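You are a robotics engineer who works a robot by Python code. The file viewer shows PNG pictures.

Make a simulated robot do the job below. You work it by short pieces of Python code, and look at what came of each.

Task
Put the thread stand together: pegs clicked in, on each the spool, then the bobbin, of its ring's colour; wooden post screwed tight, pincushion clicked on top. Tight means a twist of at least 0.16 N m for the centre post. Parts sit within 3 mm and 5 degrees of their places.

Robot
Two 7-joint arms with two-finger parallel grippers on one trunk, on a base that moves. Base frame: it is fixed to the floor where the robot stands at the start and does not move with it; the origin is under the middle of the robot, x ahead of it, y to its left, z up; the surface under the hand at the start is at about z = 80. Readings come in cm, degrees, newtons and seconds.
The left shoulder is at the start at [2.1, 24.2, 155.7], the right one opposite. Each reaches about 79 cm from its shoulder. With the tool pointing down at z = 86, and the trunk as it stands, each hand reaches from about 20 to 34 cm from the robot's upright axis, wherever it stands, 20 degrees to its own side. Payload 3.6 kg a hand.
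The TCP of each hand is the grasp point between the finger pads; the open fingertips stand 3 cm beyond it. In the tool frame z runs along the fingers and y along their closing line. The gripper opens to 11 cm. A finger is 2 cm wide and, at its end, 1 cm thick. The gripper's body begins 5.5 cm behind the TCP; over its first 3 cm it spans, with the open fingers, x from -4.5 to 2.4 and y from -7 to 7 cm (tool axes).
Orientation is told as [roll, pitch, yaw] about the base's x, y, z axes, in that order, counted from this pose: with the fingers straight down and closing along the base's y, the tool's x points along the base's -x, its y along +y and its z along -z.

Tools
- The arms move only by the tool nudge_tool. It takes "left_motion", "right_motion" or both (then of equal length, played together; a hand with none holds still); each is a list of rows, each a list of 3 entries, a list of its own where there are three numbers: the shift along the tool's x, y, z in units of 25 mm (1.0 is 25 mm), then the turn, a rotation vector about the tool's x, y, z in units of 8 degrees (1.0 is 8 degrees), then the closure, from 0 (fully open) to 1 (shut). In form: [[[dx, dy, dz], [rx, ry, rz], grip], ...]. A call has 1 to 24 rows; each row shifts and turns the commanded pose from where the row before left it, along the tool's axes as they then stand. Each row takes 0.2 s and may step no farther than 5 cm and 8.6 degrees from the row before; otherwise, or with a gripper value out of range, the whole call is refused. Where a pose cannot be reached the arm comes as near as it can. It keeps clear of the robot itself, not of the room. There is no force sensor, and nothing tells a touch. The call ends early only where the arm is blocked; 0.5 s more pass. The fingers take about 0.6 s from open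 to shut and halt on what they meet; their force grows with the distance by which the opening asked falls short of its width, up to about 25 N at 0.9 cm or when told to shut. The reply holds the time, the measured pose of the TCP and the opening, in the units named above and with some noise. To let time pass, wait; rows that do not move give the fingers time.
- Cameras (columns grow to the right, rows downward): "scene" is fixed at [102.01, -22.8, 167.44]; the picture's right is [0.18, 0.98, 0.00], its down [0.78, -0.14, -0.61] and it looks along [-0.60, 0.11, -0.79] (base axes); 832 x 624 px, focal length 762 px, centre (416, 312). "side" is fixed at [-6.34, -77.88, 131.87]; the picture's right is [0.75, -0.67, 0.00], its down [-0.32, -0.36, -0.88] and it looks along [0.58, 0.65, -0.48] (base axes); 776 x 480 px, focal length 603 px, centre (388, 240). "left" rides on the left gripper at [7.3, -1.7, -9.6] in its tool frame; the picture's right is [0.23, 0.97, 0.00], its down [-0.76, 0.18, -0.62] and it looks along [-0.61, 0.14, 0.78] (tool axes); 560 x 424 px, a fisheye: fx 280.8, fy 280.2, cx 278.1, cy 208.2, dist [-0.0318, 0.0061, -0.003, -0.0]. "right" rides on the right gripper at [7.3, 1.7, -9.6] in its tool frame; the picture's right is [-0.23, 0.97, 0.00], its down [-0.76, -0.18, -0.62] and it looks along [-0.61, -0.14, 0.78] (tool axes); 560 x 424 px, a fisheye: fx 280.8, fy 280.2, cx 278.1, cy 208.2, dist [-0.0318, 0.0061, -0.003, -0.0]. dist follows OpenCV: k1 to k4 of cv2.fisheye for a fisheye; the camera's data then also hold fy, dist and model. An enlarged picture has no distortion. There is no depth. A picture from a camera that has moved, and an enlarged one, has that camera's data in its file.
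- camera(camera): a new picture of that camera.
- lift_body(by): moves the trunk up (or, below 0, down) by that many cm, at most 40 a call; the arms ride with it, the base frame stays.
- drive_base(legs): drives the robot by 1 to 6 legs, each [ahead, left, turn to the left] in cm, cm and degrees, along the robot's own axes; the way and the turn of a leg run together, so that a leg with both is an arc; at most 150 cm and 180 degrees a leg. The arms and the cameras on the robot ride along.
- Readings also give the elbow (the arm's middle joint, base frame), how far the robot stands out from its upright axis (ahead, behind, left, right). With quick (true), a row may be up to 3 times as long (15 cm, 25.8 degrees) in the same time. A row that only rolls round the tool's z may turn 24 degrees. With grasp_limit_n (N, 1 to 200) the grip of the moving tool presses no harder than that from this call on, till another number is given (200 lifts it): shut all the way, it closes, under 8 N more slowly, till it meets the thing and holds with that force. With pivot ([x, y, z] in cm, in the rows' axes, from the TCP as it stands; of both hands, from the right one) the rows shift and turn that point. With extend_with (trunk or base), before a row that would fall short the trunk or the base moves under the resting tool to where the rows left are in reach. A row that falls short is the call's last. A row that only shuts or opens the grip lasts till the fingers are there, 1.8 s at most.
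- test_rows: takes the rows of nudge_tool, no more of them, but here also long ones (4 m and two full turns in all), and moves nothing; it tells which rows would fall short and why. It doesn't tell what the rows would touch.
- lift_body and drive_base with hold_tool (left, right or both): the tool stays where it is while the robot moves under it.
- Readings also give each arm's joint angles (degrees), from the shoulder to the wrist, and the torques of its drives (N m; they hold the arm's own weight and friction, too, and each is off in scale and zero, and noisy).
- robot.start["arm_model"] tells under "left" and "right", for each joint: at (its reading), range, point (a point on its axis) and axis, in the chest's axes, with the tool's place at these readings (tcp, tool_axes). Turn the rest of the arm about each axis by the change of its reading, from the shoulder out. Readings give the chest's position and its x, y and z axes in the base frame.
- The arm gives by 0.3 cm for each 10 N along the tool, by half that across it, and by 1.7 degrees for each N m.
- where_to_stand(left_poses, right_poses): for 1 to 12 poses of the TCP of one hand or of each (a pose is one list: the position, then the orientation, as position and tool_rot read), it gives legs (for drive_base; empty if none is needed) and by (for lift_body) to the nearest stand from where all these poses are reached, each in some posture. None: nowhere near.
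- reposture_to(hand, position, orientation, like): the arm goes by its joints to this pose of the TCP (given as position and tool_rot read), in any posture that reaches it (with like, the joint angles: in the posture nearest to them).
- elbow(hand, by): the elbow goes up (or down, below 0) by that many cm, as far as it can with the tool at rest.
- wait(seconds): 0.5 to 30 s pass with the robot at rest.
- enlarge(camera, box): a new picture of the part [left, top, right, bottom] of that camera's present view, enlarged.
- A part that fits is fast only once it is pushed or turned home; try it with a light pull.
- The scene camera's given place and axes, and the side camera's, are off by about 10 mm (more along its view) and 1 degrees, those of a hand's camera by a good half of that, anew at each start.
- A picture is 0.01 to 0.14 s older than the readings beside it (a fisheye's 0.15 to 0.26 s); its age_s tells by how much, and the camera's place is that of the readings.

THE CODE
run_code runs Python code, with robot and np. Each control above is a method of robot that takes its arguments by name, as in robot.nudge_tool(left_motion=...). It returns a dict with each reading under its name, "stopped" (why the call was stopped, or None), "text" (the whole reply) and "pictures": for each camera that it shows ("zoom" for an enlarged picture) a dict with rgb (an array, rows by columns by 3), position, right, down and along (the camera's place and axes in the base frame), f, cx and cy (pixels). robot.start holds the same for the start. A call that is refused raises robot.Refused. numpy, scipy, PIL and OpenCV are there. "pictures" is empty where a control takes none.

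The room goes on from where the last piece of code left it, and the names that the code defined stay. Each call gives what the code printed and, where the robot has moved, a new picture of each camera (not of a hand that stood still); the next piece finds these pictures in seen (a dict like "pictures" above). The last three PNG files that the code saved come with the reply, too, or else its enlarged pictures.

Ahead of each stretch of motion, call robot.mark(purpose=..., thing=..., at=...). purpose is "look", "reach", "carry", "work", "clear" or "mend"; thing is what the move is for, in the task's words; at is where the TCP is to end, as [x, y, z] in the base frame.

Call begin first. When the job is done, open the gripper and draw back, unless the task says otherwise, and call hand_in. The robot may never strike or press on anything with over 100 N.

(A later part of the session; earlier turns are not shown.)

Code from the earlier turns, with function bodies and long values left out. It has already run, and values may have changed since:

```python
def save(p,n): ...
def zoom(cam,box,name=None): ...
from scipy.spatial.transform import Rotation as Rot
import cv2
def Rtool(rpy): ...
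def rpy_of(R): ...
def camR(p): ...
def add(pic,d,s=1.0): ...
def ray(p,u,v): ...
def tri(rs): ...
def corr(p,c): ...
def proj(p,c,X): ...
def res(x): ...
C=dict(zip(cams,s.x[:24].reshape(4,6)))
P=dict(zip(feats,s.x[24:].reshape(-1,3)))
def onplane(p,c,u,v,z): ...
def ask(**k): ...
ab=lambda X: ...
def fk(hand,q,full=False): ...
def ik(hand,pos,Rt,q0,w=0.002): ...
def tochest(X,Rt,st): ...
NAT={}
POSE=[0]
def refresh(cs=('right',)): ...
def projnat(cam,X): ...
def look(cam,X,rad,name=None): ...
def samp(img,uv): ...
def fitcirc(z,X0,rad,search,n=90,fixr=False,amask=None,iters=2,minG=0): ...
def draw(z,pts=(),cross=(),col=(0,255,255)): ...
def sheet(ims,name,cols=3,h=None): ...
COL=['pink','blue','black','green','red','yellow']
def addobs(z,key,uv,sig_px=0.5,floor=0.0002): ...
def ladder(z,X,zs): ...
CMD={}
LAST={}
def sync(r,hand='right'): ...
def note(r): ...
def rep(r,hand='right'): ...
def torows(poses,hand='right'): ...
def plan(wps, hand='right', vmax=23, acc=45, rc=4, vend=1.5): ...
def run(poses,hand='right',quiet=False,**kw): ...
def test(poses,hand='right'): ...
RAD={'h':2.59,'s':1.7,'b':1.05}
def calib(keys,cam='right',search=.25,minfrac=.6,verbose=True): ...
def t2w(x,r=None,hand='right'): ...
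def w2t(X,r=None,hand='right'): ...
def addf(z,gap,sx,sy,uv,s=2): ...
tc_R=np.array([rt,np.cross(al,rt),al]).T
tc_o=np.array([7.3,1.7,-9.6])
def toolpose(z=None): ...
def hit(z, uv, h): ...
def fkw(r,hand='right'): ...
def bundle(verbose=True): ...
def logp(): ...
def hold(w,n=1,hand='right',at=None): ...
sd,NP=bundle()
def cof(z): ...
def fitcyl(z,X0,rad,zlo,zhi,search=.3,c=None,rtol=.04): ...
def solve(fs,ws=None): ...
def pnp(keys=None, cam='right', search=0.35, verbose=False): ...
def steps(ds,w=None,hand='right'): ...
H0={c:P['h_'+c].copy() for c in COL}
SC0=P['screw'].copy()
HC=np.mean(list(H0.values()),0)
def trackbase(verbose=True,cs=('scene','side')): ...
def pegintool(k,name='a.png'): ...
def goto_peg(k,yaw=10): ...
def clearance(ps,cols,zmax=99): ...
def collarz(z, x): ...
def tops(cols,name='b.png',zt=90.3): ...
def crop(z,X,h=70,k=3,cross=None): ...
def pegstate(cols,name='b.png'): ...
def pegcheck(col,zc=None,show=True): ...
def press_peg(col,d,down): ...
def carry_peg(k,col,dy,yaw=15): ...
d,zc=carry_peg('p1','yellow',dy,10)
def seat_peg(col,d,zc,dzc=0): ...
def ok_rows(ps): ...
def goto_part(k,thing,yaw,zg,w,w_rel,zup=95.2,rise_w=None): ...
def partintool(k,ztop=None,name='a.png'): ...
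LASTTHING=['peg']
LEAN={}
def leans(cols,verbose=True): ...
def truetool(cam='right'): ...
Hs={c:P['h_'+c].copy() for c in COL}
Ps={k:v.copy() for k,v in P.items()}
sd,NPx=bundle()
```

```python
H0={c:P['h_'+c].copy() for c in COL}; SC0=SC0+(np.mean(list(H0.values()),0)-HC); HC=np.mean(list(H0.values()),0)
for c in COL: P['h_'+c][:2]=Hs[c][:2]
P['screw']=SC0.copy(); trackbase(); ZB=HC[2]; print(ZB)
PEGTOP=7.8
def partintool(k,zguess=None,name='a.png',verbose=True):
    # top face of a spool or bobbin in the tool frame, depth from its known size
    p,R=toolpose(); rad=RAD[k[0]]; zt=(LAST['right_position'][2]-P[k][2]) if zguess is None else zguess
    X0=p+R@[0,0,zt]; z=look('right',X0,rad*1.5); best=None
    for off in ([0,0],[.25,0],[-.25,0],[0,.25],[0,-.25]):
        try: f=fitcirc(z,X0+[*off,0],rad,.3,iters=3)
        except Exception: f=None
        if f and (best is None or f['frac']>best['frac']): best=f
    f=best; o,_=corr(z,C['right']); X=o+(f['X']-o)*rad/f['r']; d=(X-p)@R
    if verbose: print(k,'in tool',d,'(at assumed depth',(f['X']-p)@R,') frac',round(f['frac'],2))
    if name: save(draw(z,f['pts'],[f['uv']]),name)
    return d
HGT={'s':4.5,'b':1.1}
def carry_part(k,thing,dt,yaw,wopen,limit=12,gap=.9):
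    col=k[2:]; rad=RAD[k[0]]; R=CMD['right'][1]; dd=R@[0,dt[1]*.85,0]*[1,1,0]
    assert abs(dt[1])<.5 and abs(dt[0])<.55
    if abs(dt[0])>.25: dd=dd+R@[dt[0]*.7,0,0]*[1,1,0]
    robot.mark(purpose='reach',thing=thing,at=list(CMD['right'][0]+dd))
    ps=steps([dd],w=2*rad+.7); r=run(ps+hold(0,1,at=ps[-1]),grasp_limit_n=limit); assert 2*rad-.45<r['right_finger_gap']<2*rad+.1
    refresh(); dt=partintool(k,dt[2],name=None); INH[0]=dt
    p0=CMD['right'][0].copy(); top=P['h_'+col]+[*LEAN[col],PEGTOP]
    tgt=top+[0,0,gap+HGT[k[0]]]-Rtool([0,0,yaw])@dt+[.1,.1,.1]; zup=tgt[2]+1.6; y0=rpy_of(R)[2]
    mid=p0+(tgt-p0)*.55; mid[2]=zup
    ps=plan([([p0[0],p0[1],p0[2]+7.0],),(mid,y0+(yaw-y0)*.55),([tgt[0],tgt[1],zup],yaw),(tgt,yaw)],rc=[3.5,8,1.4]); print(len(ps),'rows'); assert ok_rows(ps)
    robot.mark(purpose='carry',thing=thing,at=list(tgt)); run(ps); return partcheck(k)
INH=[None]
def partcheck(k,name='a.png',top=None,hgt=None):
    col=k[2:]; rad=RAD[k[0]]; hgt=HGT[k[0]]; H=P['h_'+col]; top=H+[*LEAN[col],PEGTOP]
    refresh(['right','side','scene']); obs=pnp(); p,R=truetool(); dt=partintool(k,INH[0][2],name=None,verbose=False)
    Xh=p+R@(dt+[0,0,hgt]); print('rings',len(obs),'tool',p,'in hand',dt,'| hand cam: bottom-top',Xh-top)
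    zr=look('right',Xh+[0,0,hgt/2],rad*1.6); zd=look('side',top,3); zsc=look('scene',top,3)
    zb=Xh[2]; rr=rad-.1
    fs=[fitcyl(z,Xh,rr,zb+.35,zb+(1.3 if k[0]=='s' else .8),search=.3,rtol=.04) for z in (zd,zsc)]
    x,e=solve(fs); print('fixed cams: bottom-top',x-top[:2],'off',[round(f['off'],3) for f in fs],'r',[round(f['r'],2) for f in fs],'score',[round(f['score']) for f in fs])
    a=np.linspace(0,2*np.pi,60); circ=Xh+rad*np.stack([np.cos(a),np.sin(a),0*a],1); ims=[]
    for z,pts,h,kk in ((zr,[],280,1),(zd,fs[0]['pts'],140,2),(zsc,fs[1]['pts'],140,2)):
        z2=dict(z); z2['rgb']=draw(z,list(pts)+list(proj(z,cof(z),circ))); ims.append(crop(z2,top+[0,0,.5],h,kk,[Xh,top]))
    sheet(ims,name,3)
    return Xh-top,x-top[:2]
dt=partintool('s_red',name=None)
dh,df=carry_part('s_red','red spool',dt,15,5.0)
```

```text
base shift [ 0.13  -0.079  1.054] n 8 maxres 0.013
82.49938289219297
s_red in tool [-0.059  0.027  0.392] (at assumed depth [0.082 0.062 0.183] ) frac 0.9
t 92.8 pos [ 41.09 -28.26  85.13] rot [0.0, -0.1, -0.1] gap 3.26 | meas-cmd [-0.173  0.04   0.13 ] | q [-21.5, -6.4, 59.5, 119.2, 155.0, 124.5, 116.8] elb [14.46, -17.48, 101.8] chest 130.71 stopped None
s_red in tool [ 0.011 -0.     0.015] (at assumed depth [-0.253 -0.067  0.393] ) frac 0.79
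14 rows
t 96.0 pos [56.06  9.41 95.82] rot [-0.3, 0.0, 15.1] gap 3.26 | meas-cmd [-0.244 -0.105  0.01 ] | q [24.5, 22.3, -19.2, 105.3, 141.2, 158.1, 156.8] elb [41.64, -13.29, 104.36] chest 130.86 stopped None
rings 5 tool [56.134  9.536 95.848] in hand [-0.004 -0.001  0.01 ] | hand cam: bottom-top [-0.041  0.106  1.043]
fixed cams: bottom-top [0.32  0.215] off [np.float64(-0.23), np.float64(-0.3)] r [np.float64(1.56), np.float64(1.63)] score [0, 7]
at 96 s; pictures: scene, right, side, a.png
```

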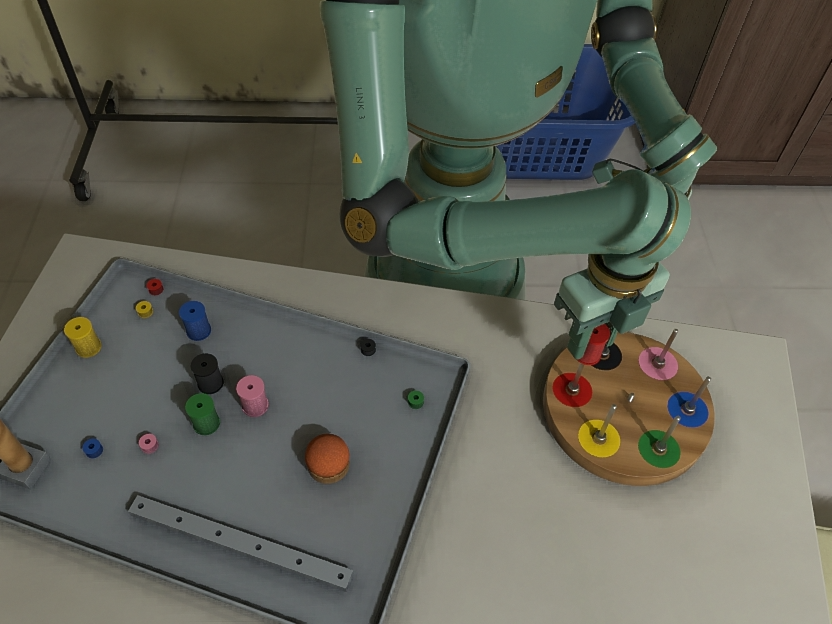

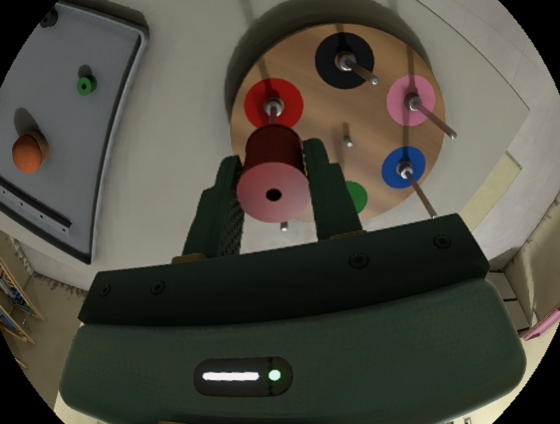

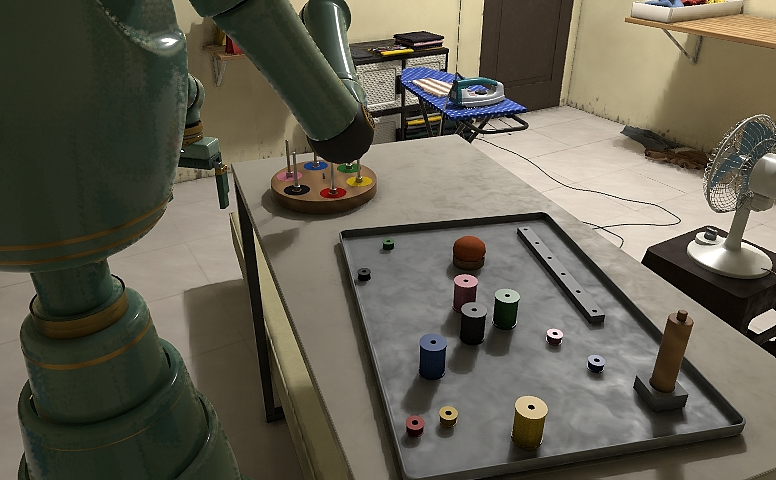

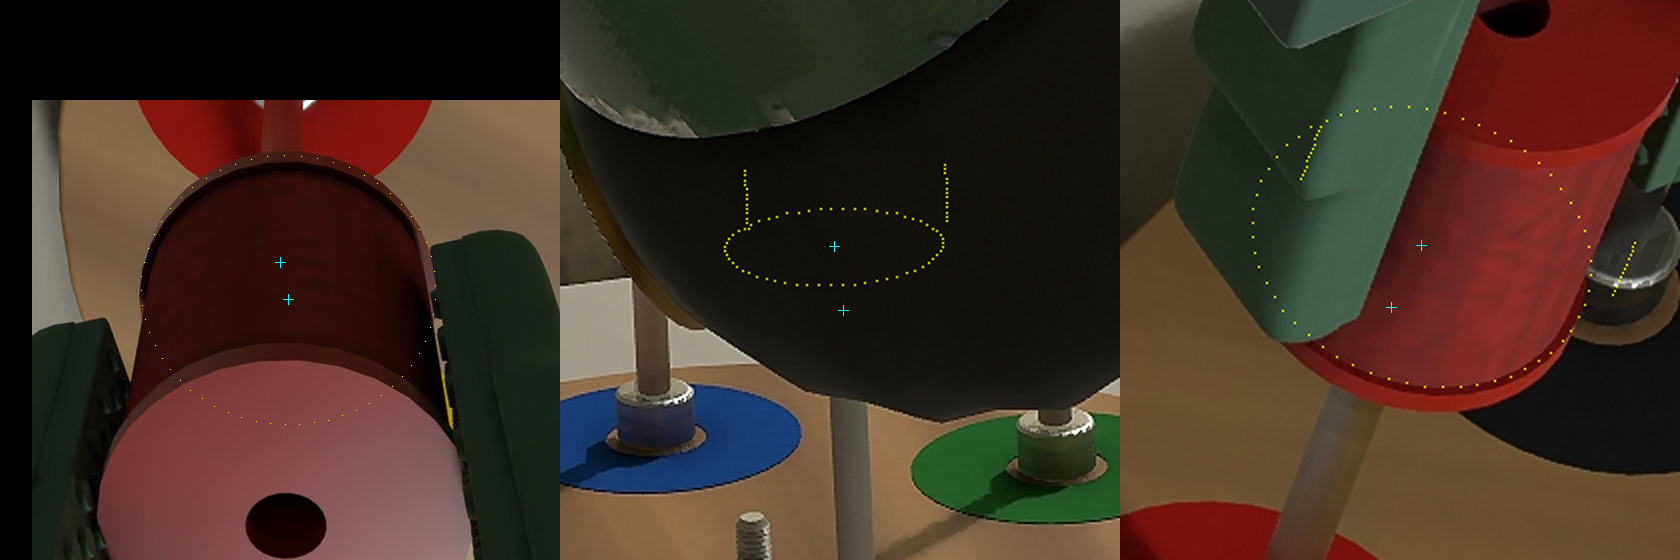

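```python
dt=partintool('s_red',.2,name='a.png')
p,R=truetool(); Xt=p+R@dt
z=look('scene',Xt-[0,0,2],3); zr=look('right',Xt-[0,0,2.2],3.2)
a=np.linspace(0,2*np.pi,90); cir=lambda X,r:X+r*np.stack([np.cos(a),np.sin(a),0*a],1)
sheet([draw(zz,np.vstack([proj(zz,cof(zz),cir(Xt,1.7)),proj(zz,cof(zz),cir(Xt-[0,0,4.5],1.7))]),[proj(zz,cof(zz),Xt)]) for zz in (z,zr)],'b.png',2)
```

```text
s_red in tool [-0.003 -0.002  0.01 ] (at assumed depth [-0.136 -0.036  0.2  ] ) frac 0.77
at 96 s; pictures: a.png, b.png
```

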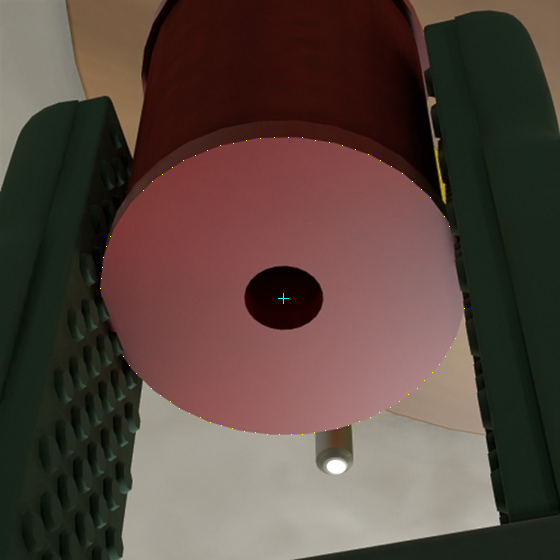

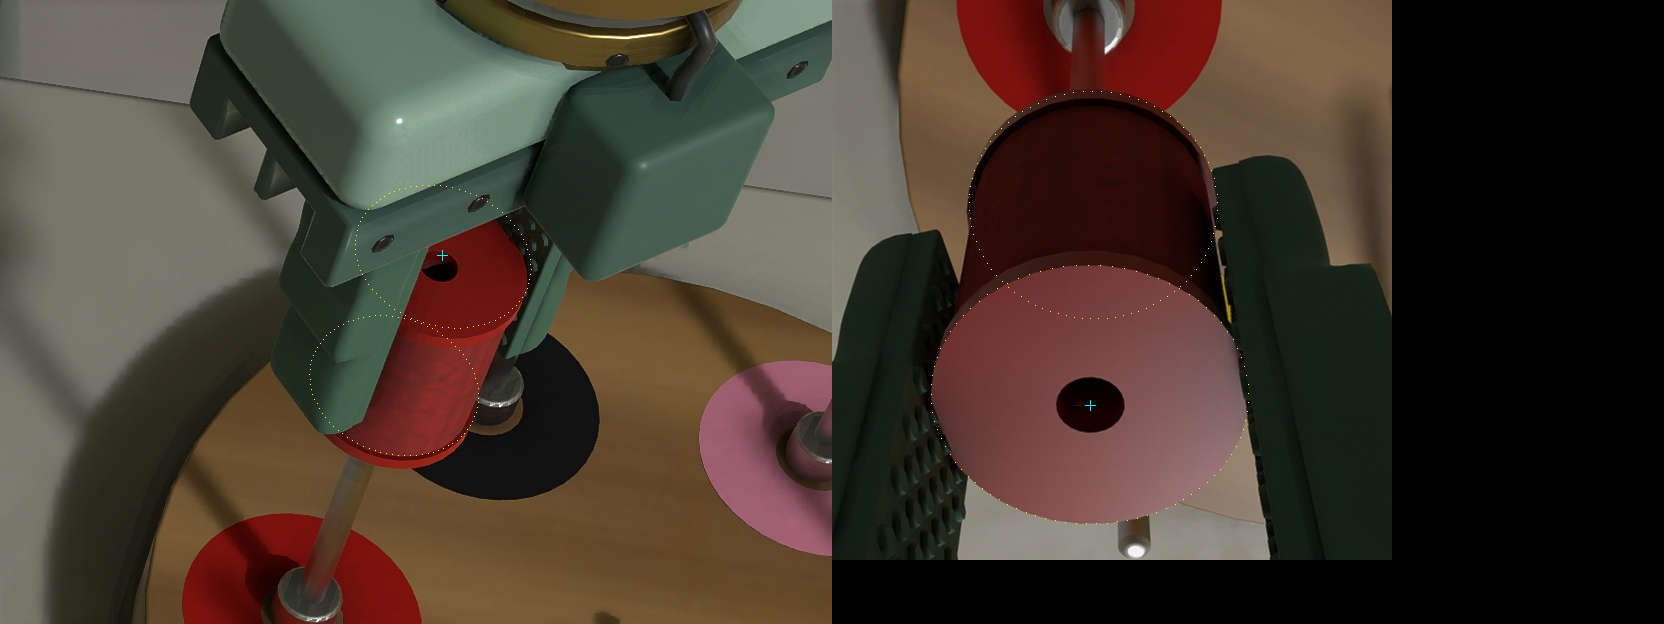

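```python
print(toolpose()[0],truetool()[0],NAT['right']['age_s'])
refresh(['right','scene','side']); print(toolpose()[0],NAT['right']['age_s']); obs=pnp(verbose=True); p,R=truetool(); print(p,rpy_of(R))
for z,k,f in obs: print(k,f['X']-P[k],round(f['r'],3),round(f['frac'],2),z['position'])
dt=partintool('s_red',.2,name=None); Xt=p+R@dt; print(Xt)
z=look('scene',Xt-[0,0,2],3); print(hit(z,(438,267),Xt[2]),hit(z,(438,267),Xt[2]-.4))
sheet([draw(z,np.vstack([proj(z,cof(z),cir(Xt,1.7)),proj(z,cof(z),cir(Xt-[0,0,4.5],1.7))]),[proj(z,cof(z),Xt)])],'b.png',2)
```

```text
[56.235  9.266 95.795] [56.134  9.536 95.848] 0.236
[56.235  9.266 95.795] 0.236
pnp ['h_pink', 'h_blue', 'h_black', 'h_green', 'h_red'] [ 0.269 -0.033 -0.099  0.022  0.017  0.001] 2.7
[56.134  9.536 95.848] [-0.258 -0.115 15.067]
h_pink [ 0.089 -0.301  0.   ] 2.587 0.98 [ 48.71   9.05 105.37]
h_blue [ 0.082 -0.304  0.   ] 2.603 0.9 [ 48.71   9.05 105.37]
h_black [ 0.106 -0.29   0.   ] 2.586 0.97 [ 48.71   9.05 105.37]
h_green [ 0.082 -0.318  0.   ] 2.624 0.48 [ 48.71   9.05 105.37]
h_red [ 0.084 -0.27   0.   ] 2.588 0.8 [ 48.71   9.05 105.37]
s_red in tool [-0.003 -0.002  0.01 ] (at assumed depth [-0.136 -0.035  0.2  ] ) frac 0.77
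[56.138  9.535 95.838]
[56.373  9.348 95.838] [56.119  9.531 95.438]
at 96 s; pictures: b.png
```

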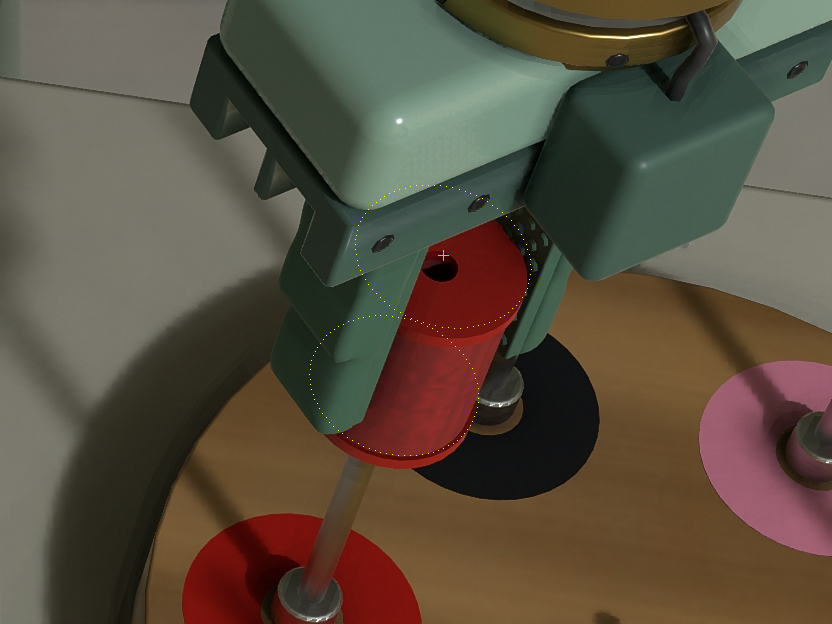

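```python
def partcheck(k,name='a.png'):
    col=k[2:]; rad=RAD[k[0]]; hgt=HGT[k[0]]; H=P['h_'+col]; top=H+[*LEAN[col],PEGTOP]
    refresh(['right','side','scene']); obs=pnp(); p,R=truetool(); dt=partintool(k,INH[0][2],name=None,verbose=False)
    Xt=p+R@dt; Xh=p+R@(dt+[0,0,hgt]); print('rings',len(obs),'tool',p,'-reading',p-LAST['right_position'],'in hand',dt,'\n  bottom - peg top',Xh-top)
    zr=look('right',Xh+[0,0,hgt/2],rad*1.9); zd=look('side',top+[0,0,1],3); zsc=look('scene',top+[0,0,1],3); ims=[]
    for z,h,kk in ((zr,280,1),(zd,187,1.5),(zsc,187,1.5)):
        z2=dict(z); z2['rgb']=draw(z,np.vstack([proj(z,cof(z),cir(Xh,rad)),proj(z,cof(z),cir(Xt,rad))]))
        X=Xh+[0,0,hgt/2]; u,v=proj(z,cof(z),X).astype(int); im=np.pad(z2['rgb'],((h,h),(h,h),(0,0)))[v:v+2*h,u:u+2*h]; im=cv2.resize(im,(560,560),interpolation=cv2.INTER_CUBIC)
        ims.append(draw(im,[],[(proj(z,cof(z),Y)-[u-h,v-h])*280/h for Y in (Xt,top)]))
    sheet(ims,name,3)
    return Xh-top
ps=steps([[0,0,-.4],[0,0,0]]); robot.mark(purpose='carry',thing='red spool',at=list(ps[-1][0])); run(ps); dh=partcheck('s_red')
```

```text
t 96.5 pos [56.24  9.38 95.39] rot [-0.3, 0.1, 15.1] gap 3.26 | meas-cmd [-0.064 -0.135 -0.02 ] | q [24.0, 21.5, -18.4, 104.5, 140.9, 156.9, 156.5] elb [41.23, -13.07, 104.17] chest 130.85 stopped None
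rings 5 tool [56.223  9.514 95.537] -reading [-0.017  0.134  0.147] in hand [-0.009 -0.003  0.019] 
  bottom - peg top [0.052 0.076 0.723]
at 97 s; pictures: scene, right, side, a.png
```

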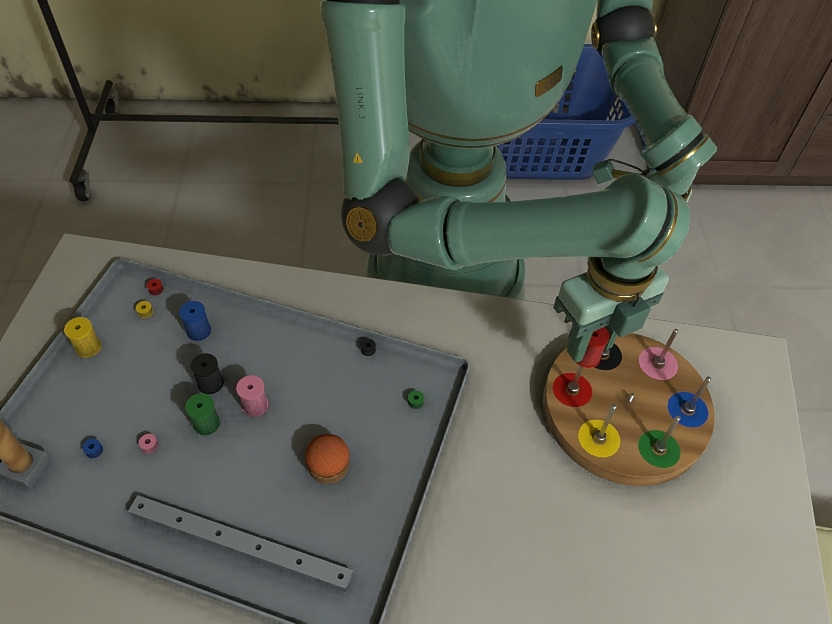

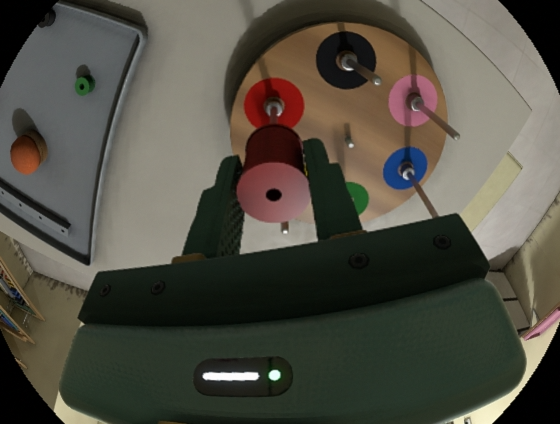

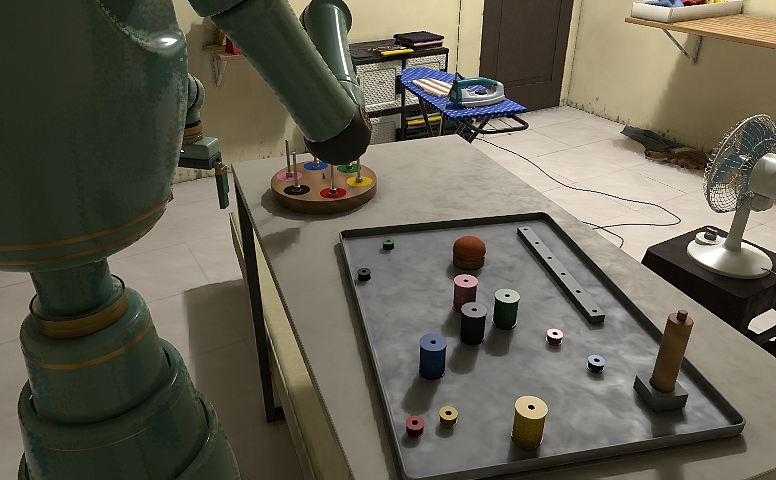

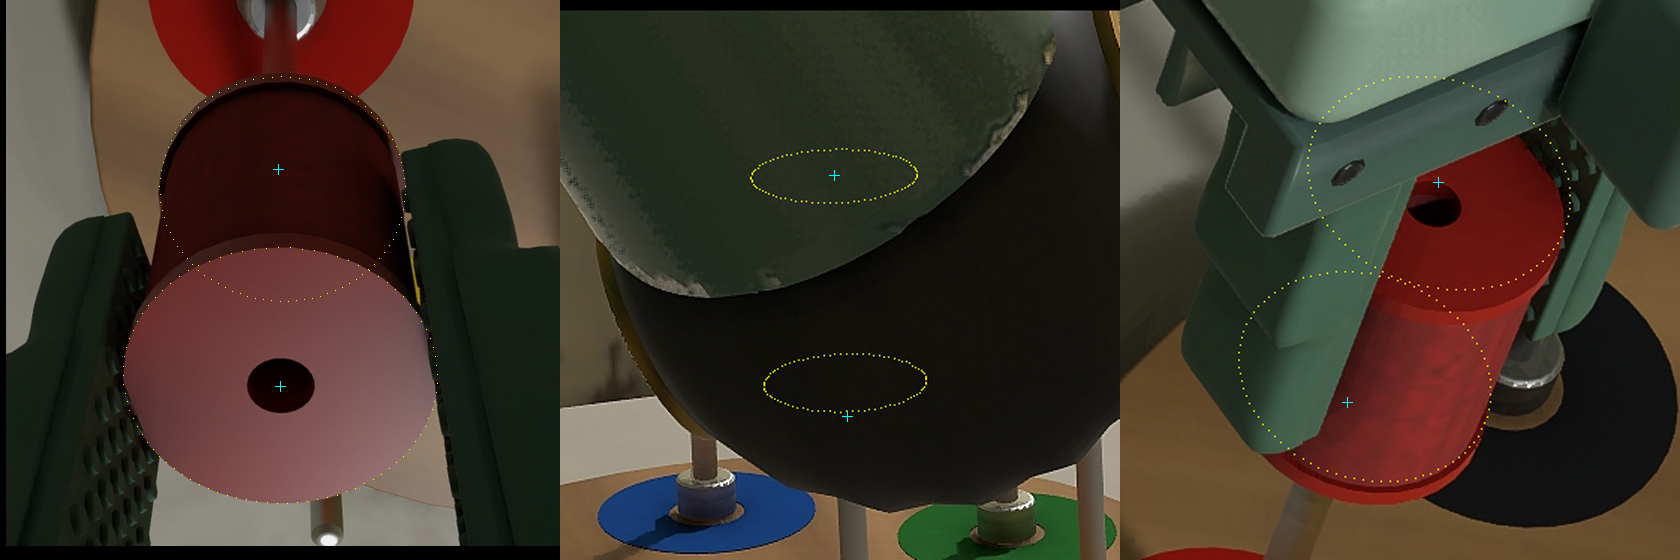

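```python
r=robot.wait(seconds=.5); note(r); rep(r); dh=partcheck('s_red')
```

```text
t 97.0 pos [56.21  9.4  95.4 ] rot [-0.3, 0.0, 15.1] gap 3.26 | meas-cmd [-0.094 -0.115 -0.01 ] | q [24.0, 21.5, -18.4, 104.6, 140.9, 156.9, 156.6] elb [41.23, -13.07, 104.17] chest 130.85 stopped None
rings 5 tool [56.325  9.494 95.148] -reading [ 0.115  0.094 -0.252] in hand [-0.004 -0.002  0.012] 
  bottom - peg top [0.152 0.053 0.341]
at 97 s; pictures: scene, side, a.png
```

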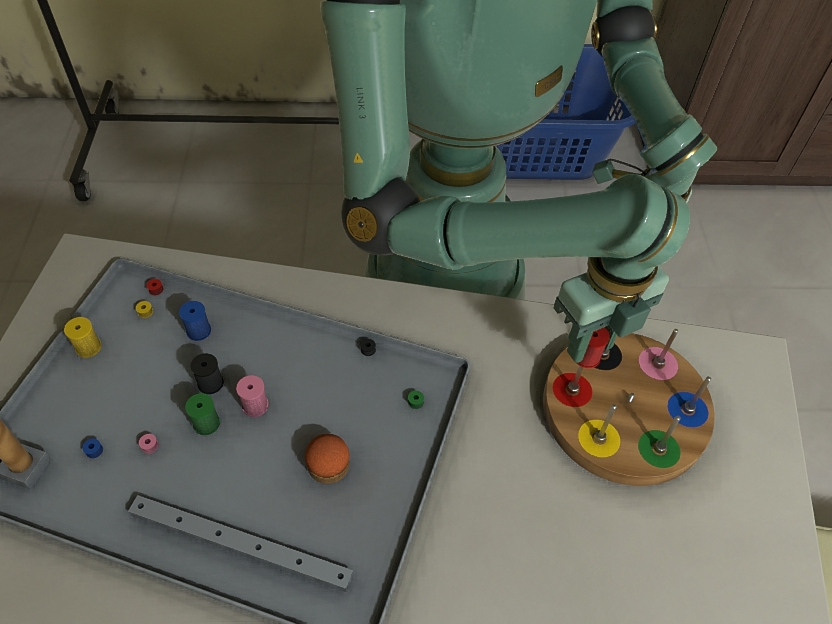

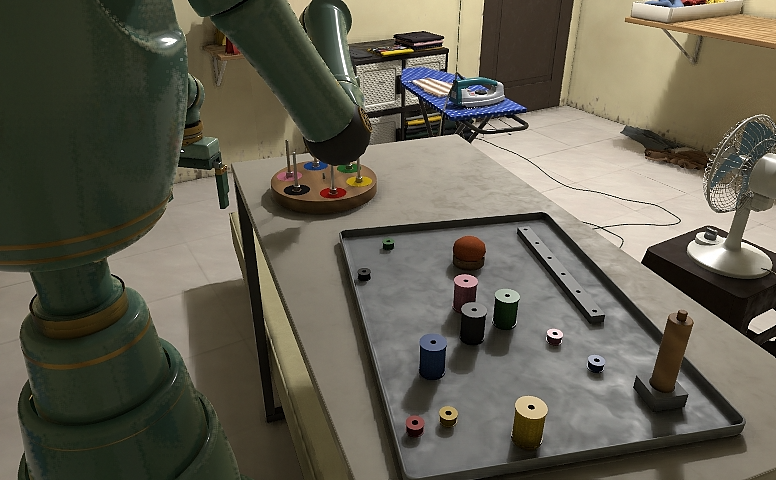

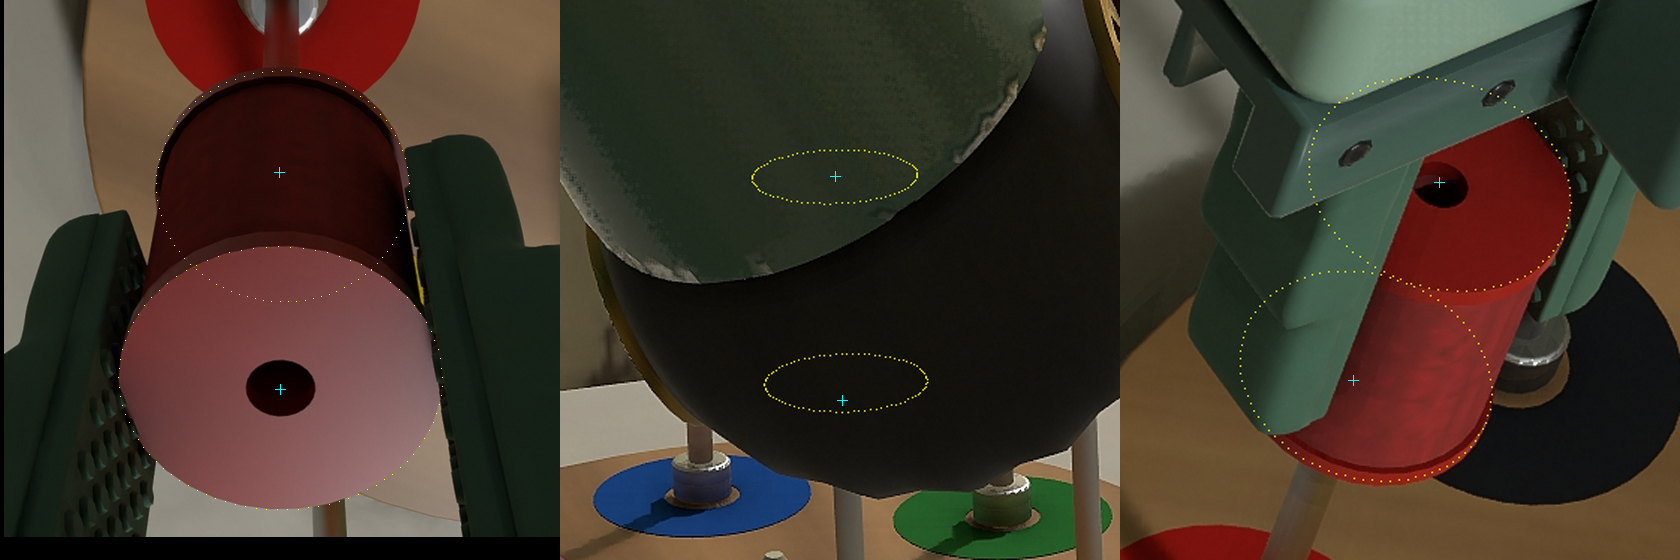

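```python
def runs(ps,**kw):
    # move, then stand long enough for the delayed hand picture to show the resting hand
    if len(ps)<=21: return run(ps+[ps[-1]]*3,**kw)
    run(ps,**kw); r=robot.wait(seconds=.5); note(r); return r
def align(k,thing,dh,tol=.07,gap=.3):
    for it in range(3):
        if np.linalg.norm(dh[:2])<tol and dh[2]<gap+.45: break
        dz=-max(dh[2]-gap,0); g=1.0
        ps=steps([[-dh[0]*g,-dh[1]*g,dz*.6],[0,0,dz*.4]] if dz<-.3 else [[-dh[0]*g,-dh[1]*g,dz]]); robot.mark(purpose='carry',thing=thing,at=list(ps[-1][0])); runs(ps); dh=partcheck(k)
    return dh
dh=align('s_red','red spool',dh)
if np.linalg.norm(dh[:2])<.08:
    ps=steps([[-dh[0]*.5,-dh[1]*.5,-.3],[0,0,-.4],[0,0,-.5]]); robot.mark(purpose='carry',thing='red spool',at=list(ps[-1][0])); r=runs(ps,grasp_limit_n=3); print(r['right_joint torques']); dh=partcheck('s_red')
```

```text
t 97.9 pos [55.99  9.32 95.45] rot [-0.3, 0.0, 15.1] gap 3.26 | meas-cmd [-0.162 -0.142  0.081] | q [23.7, 21.5, -18.5, 105.0, 140.8, 157.0, 156.7] elb [41.41, -13.45, 104.39] chest 130.85 stopped None
rings 5 tool [56.123  9.466 95.11 ] -reading [ 0.133  0.146 -0.34 ] in hand [-0.005 -0.003  0.015] 
  bottom - peg top [-0.049  0.019  0.3  ]
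t 99.2 pos [56.03  9.47 94.12] rot [-0.4, 0.0, 15.1] gap 3.34 | meas-cmd [-0.146  0.017 -0.049] | q [21.8, 18.2, -15.5, 103.8, 136.7, 156.2, 153.3] elb [39.77, -12.21, 103.37] chest 130.81 stopped None
[12.49, 2.26, 3.06, 4.79, 0.04, -0.03, -0.05]
rings 4 tool [56.128  9.39  93.987] -reading [ 0.098 -0.08  -0.133] in hand [-0.005 -0.002  0.013] 
  bottom - peg top [-0.045 -0.052 -0.821]
at 99 s; pictures: scene, right, side, a.png
```

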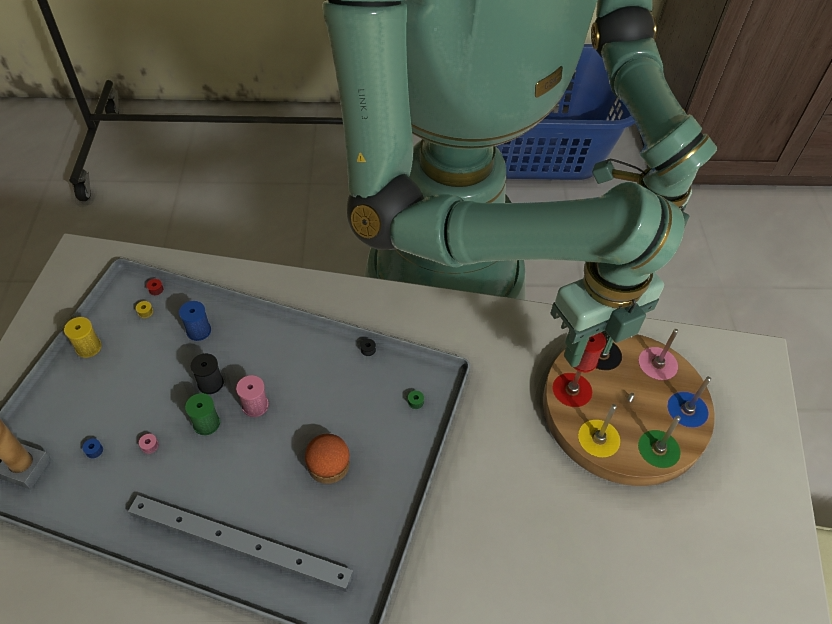

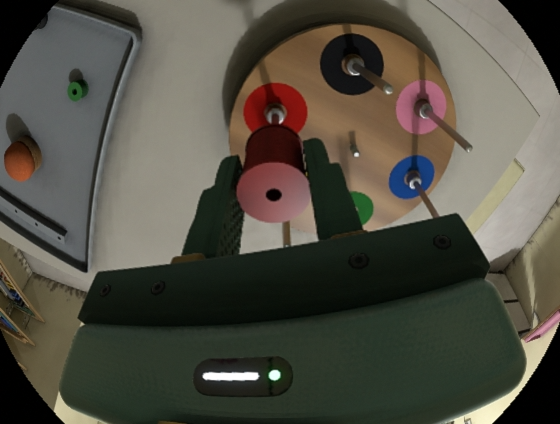

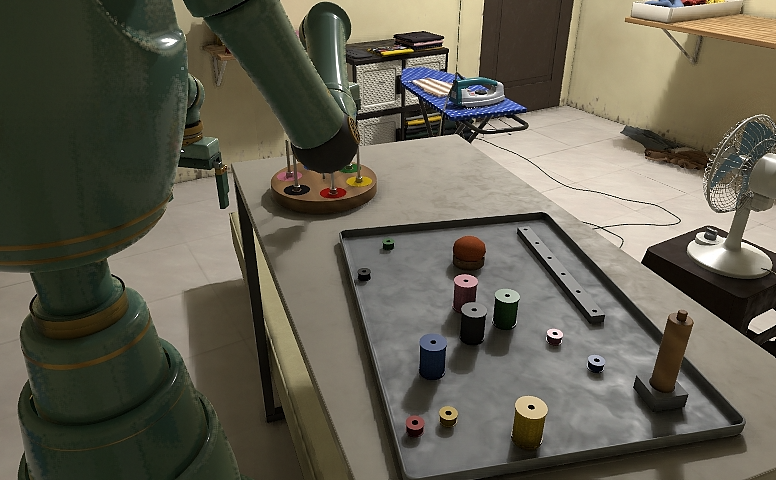

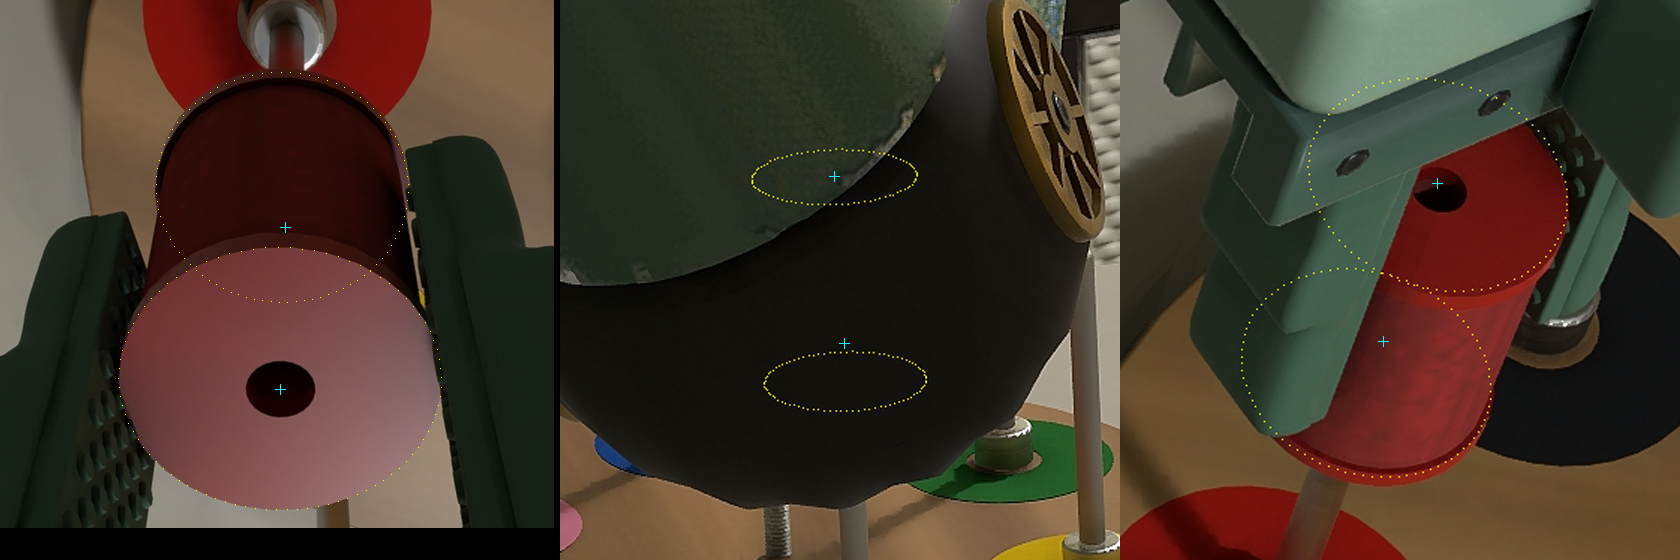

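```python
def slide_down(k,thing,dh):
    col=k[2:]; seat=(.83 if k[0]=='s' else .83+4.5); down=PEGTOP+dh[2]-seat
    tgt=CMD['right'][0]+[*(-LEAN[col]*down/7.8-dh[:2]*.5),-down]; robot.mark(purpose='carry',thing=thing,at=list(tgt))
    r=run(plan([(tgt,)],vmax=8,acc=20,vend=.5),grasp_limit_n=3); return r
def goto_part(k,thing,yaw,zg,w,w_rel,zup=95.0,rise_w=None):
    p0=CMD['right'][0].copy(); X=P[k]; tgt=np.array([X[0]+.05,X[1],zg])
    st=steps([[0,0,0],[0,0,.3]],w=w_rel)
    sv=list(CMD['right']); CMD['right']=list(st[-1]); zt=max(zg+6.5,91.0)
    ps=plan([([p0[0],p0[1],zup],None,rise_w or w_rel),([p0[0]+(tgt[0]-p0[0])*.35,p0[1]+(tgt[1]-p0[1])*.35,zup],rpy_of(sv[1])[2]*.65+yaw*.35,None),([tgt[0],tgt[1],zt],yaw,w),(tgt,yaw,w)],rc=[2.0,8,3]); good=ok_rows(ps); CMD['right']=sv; print(len(ps),'rows')
    assert good
    robot.mark(purpose='clear',thing=LASTTHING[0],at=[p0[0],p0[1],zup]); run(st,quiet=True,grasp_limit_n=200)
    robot.mark(purpose='reach',thing=thing,at=list(tgt)); runs(ps); LASTTHING[0]=thing
    refresh(['right','scene','side']); return partintool(k,LAST['right_position'][2]-.22-P[k][2])
def stackview(cols,name='b.png'):
    ims=[]
    for c in cols:
        H=P['h_'+c]
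        for cam in('scene','side'):
            z=look(cam,H+[0,0,4],4); z['rgb']=draw(z,np.vstack([proj(z,cof(z),cir(H+[*LEAN[c]*.6,5.33],1.7)[::2]),proj(z,cof(z),cir(H+[*LEAN[c]*.8,6.43],1.05)[::3])]))
            ims.append(crop(z,H+[0,0,4],200,1,[]))
    sheet(ims,name,4)
slide_down('s_red','red spool',dh)
dt=goto_part('s_blue','blue spool',-15,85.0,5.0,4.4); trackbase(); stackview(['red'])
```

```text
t 100.7 pos [55.92  9.35 88.32] rot [-0.3, 0.0, 15.2] gap 3.34 | meas-cmd [-0.28  -0.089  0.3  ] | q [16.1, 4.1, -3.2, 96.2, 131.1, 139.5, 149.8] elb [33.55, -7.97, 100.89] chest 130.82 stopped None
17 rows
t 105.9 pos [ 36.19 -37.97  85.24] rot [0.1, -0.1, -15.0] gap 4.97 | meas-cmd [-0.111  0.061  0.24 ] | q [-15.0, -6.0, 84.3, 110.6, 152.8, 127.7, 104.3] elb [16.37, -16.92, 100.83] chest 130.88 stopped None
s_blue in tool [ 0.009 -0.025  0.318] (at assumed depth [ 0.04  -0.017  0.272] ) frac 0.87
base shift [ 0.13  -0.077  1.062] n 11 maxres 0.015
at 106 s; pictures: scene, right, side, a.png, b.png
```

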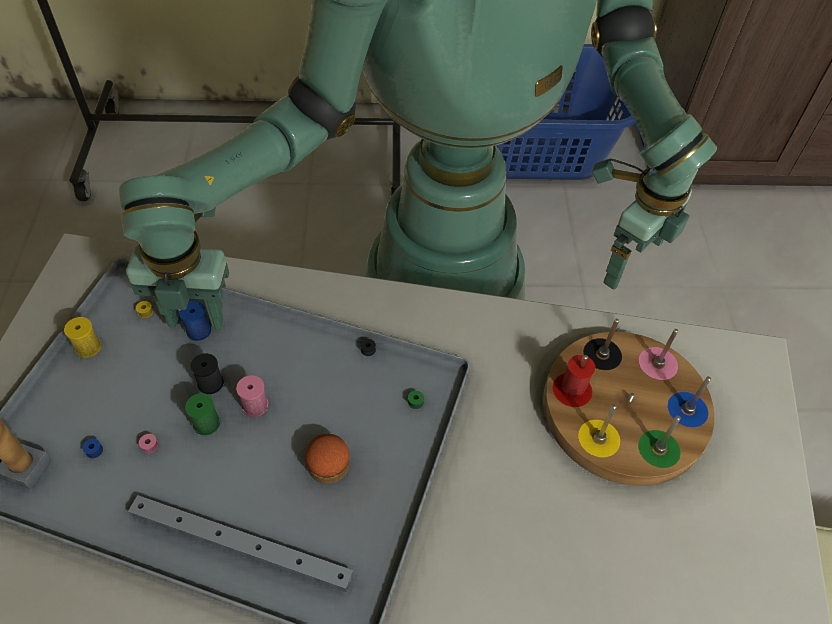

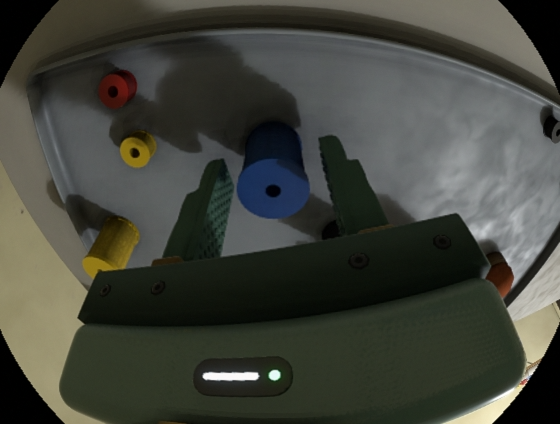

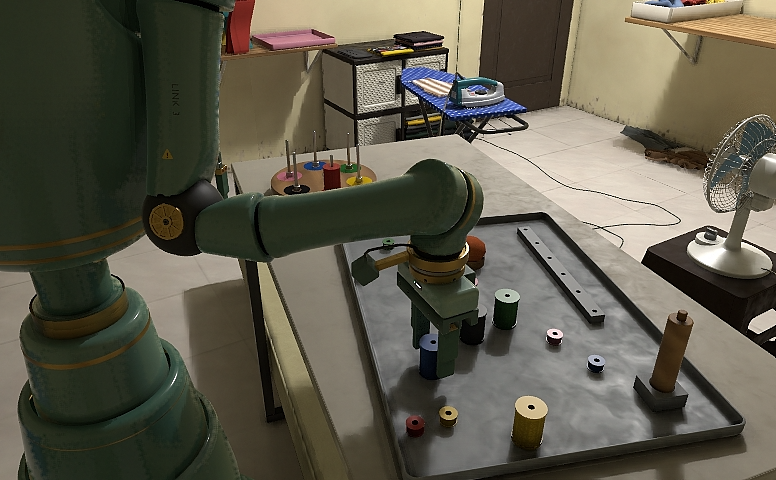

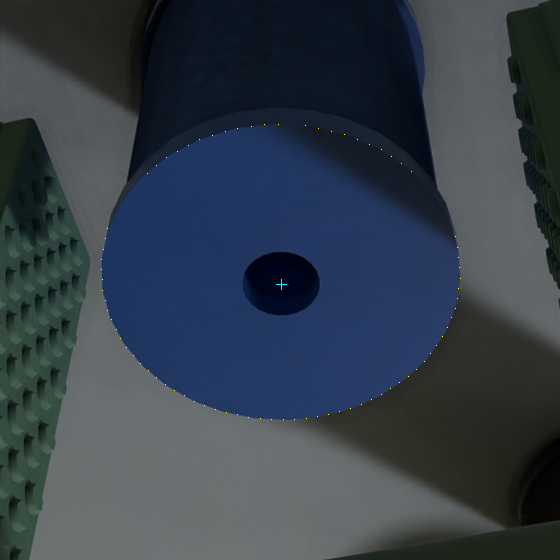

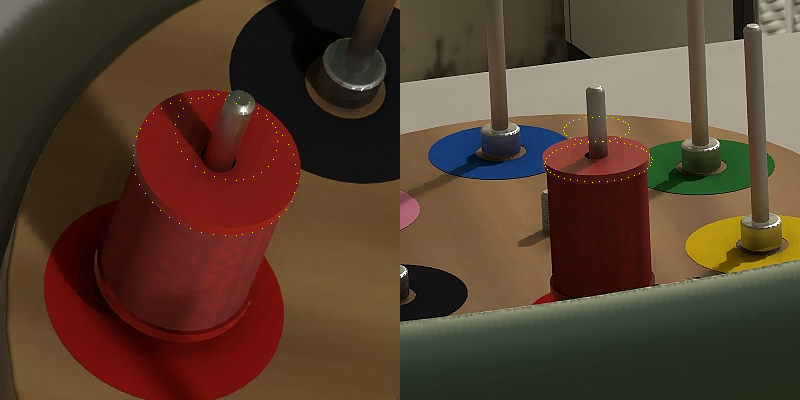

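```python
HGT['s']=4.58
def carry_part(k,thing,dt,yaw,limit=10,gap=.75,lift=7.0):
    col=k[2:]; rad=RAD[k[0]]; R=CMD['right'][1]; dd=R@[0,dt[1]*.85,0]*[1,1,0]
    assert abs(dt[1])<.5 and abs(dt[0])<.55
    if abs(dt[0])>.25: dd=dd+R@[dt[0]*.7,0,0]*[1,1,0]
    robot.mark(purpose='reach',thing=thing,at=list(CMD['right'][0]+dd))
    ps=steps([dd],w=2*rad+.7); r=run(ps+hold(0,1,at=ps[-1]),grasp_limit_n=limit); assert 2*rad-.45<r['right_finger_gap']<2*rad+.1
    refresh(); dt=partintool(k,dt[2],name=None); INH[0]=dt
    p0=CMD['right'][0].copy(); top=P['h_'+col]+[*LEAN[col],PEGTOP]
    tgt=top+[0,0,gap+HGT[k[0]]]-Rtool([0,0,yaw])@dt+[.05,.03,.27]; zup=tgt[2]+1.5; y0=rpy_of(R)[2]
    mid=p0+(tgt-p0)*.55; mid[2]=zup
    ps=plan([([p0[0],p0[1],p0[2]+lift],),(mid,y0+(yaw-y0)*.55),([tgt[0],tgt[1],zup],yaw),(tgt,yaw)],rc=[3.5,8,1.2]); print(len(ps),'rows'); assert ok_rows(ps)
    robot.mark(purpose='carry',thing=thing,at=list(tgt)); runs(ps); return partcheck(k)
def thread(k,thing,dh):
    dh=align(k,thing,dh)
    if np.linalg.norm(dh[:2])<.08:
        d=dh[2]+(.8 if k[0]=='s' else .6)
        ps=steps([[-dh[0]*.6,-dh[1]*.6,-d*.3],[0,0,-d*.33],[0,0,-d*.37]]); robot.mark(purpose='carry',thing=thing,at=list(ps[-1][0])); r=runs(ps,grasp_limit_n=3); dh=partcheck(k)
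    else: print('not aligned')
    return dh
dh=carry_part('s_blue','blue spool',dt,20); dh=thread('s_blue','blue spool',dh)
```

```text
t 107.2 pos [ 36.22 -38.01  85.22] rot [0.1, -0.1, -15.0] gap 3.31 | meas-cmd [-0.075  0.041  0.22 ] | q [-14.1, -6.0, 85.1, 110.6, 151.7, 128.4, 102.9] elb [16.77, -16.47, 100.69] chest 130.76 stopped None
s_blue in tool [0.032 0.03  0.157] (at assumed depth [-0.078  0.003  0.319] ) frac 0.78
19 rows
t 111.7 pos [61.84 23.11 96.2 ] rot [0.1, 0.1, 19.9] gap 3.27 | meas-cmd [-0.15  -0.048  0.144] | q [44.4, -3.5, -9.4, 67.3, 130.9, 138.6, 152.5] elb [41.87, 3.18, 109.08] chest 130.79 stopped None
rings 5 tool [61.95  23.166 95.949] -reading [ 0.11   0.056 -0.251] in hand [-0.007 -0.004  0.176] 
  bottom - peg top [0.058 0.027 0.894]
t 112.8 pos [61.68 23.01 95.51] rot [0.1, 0.1, 19.9] gap 3.27 | meas-cmd [-0.252 -0.121  0.048] | q [43.8, -4.1, -8.4, 66.7, 131.0, 136.6, 153.2] elb [41.66, 2.92, 109.04] chest 130.79 stopped None
rings 5 tool [61.911 23.136 95.229] -reading [ 0.231  0.126 -0.281] in hand [-0.016 -0.006  0.189] 
  bottom - peg top [0.014 0.004 0.161]
t 114.1 pos [61.79 23.04 94.5 ] rot [0.1, 0.1, 19.9] gap 3.32 | meas-cmd [-0.133 -0.089 -0.001] | q [43.4, -5.0, -6.8, 65.1, 131.4, 133.3, 154.2] elb [40.83, 3.48, 108.62] chest 130.79 stopped None
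rings 5 tool [61.986 23.105 94.167] -reading [ 0.196  0.065 -0.333] in hand [-0.015 -0.006  0.188] 
  bottom - peg top [ 0.088 -0.033 -0.899]
at 114 s; pictures: scene, right, side, a.png
```

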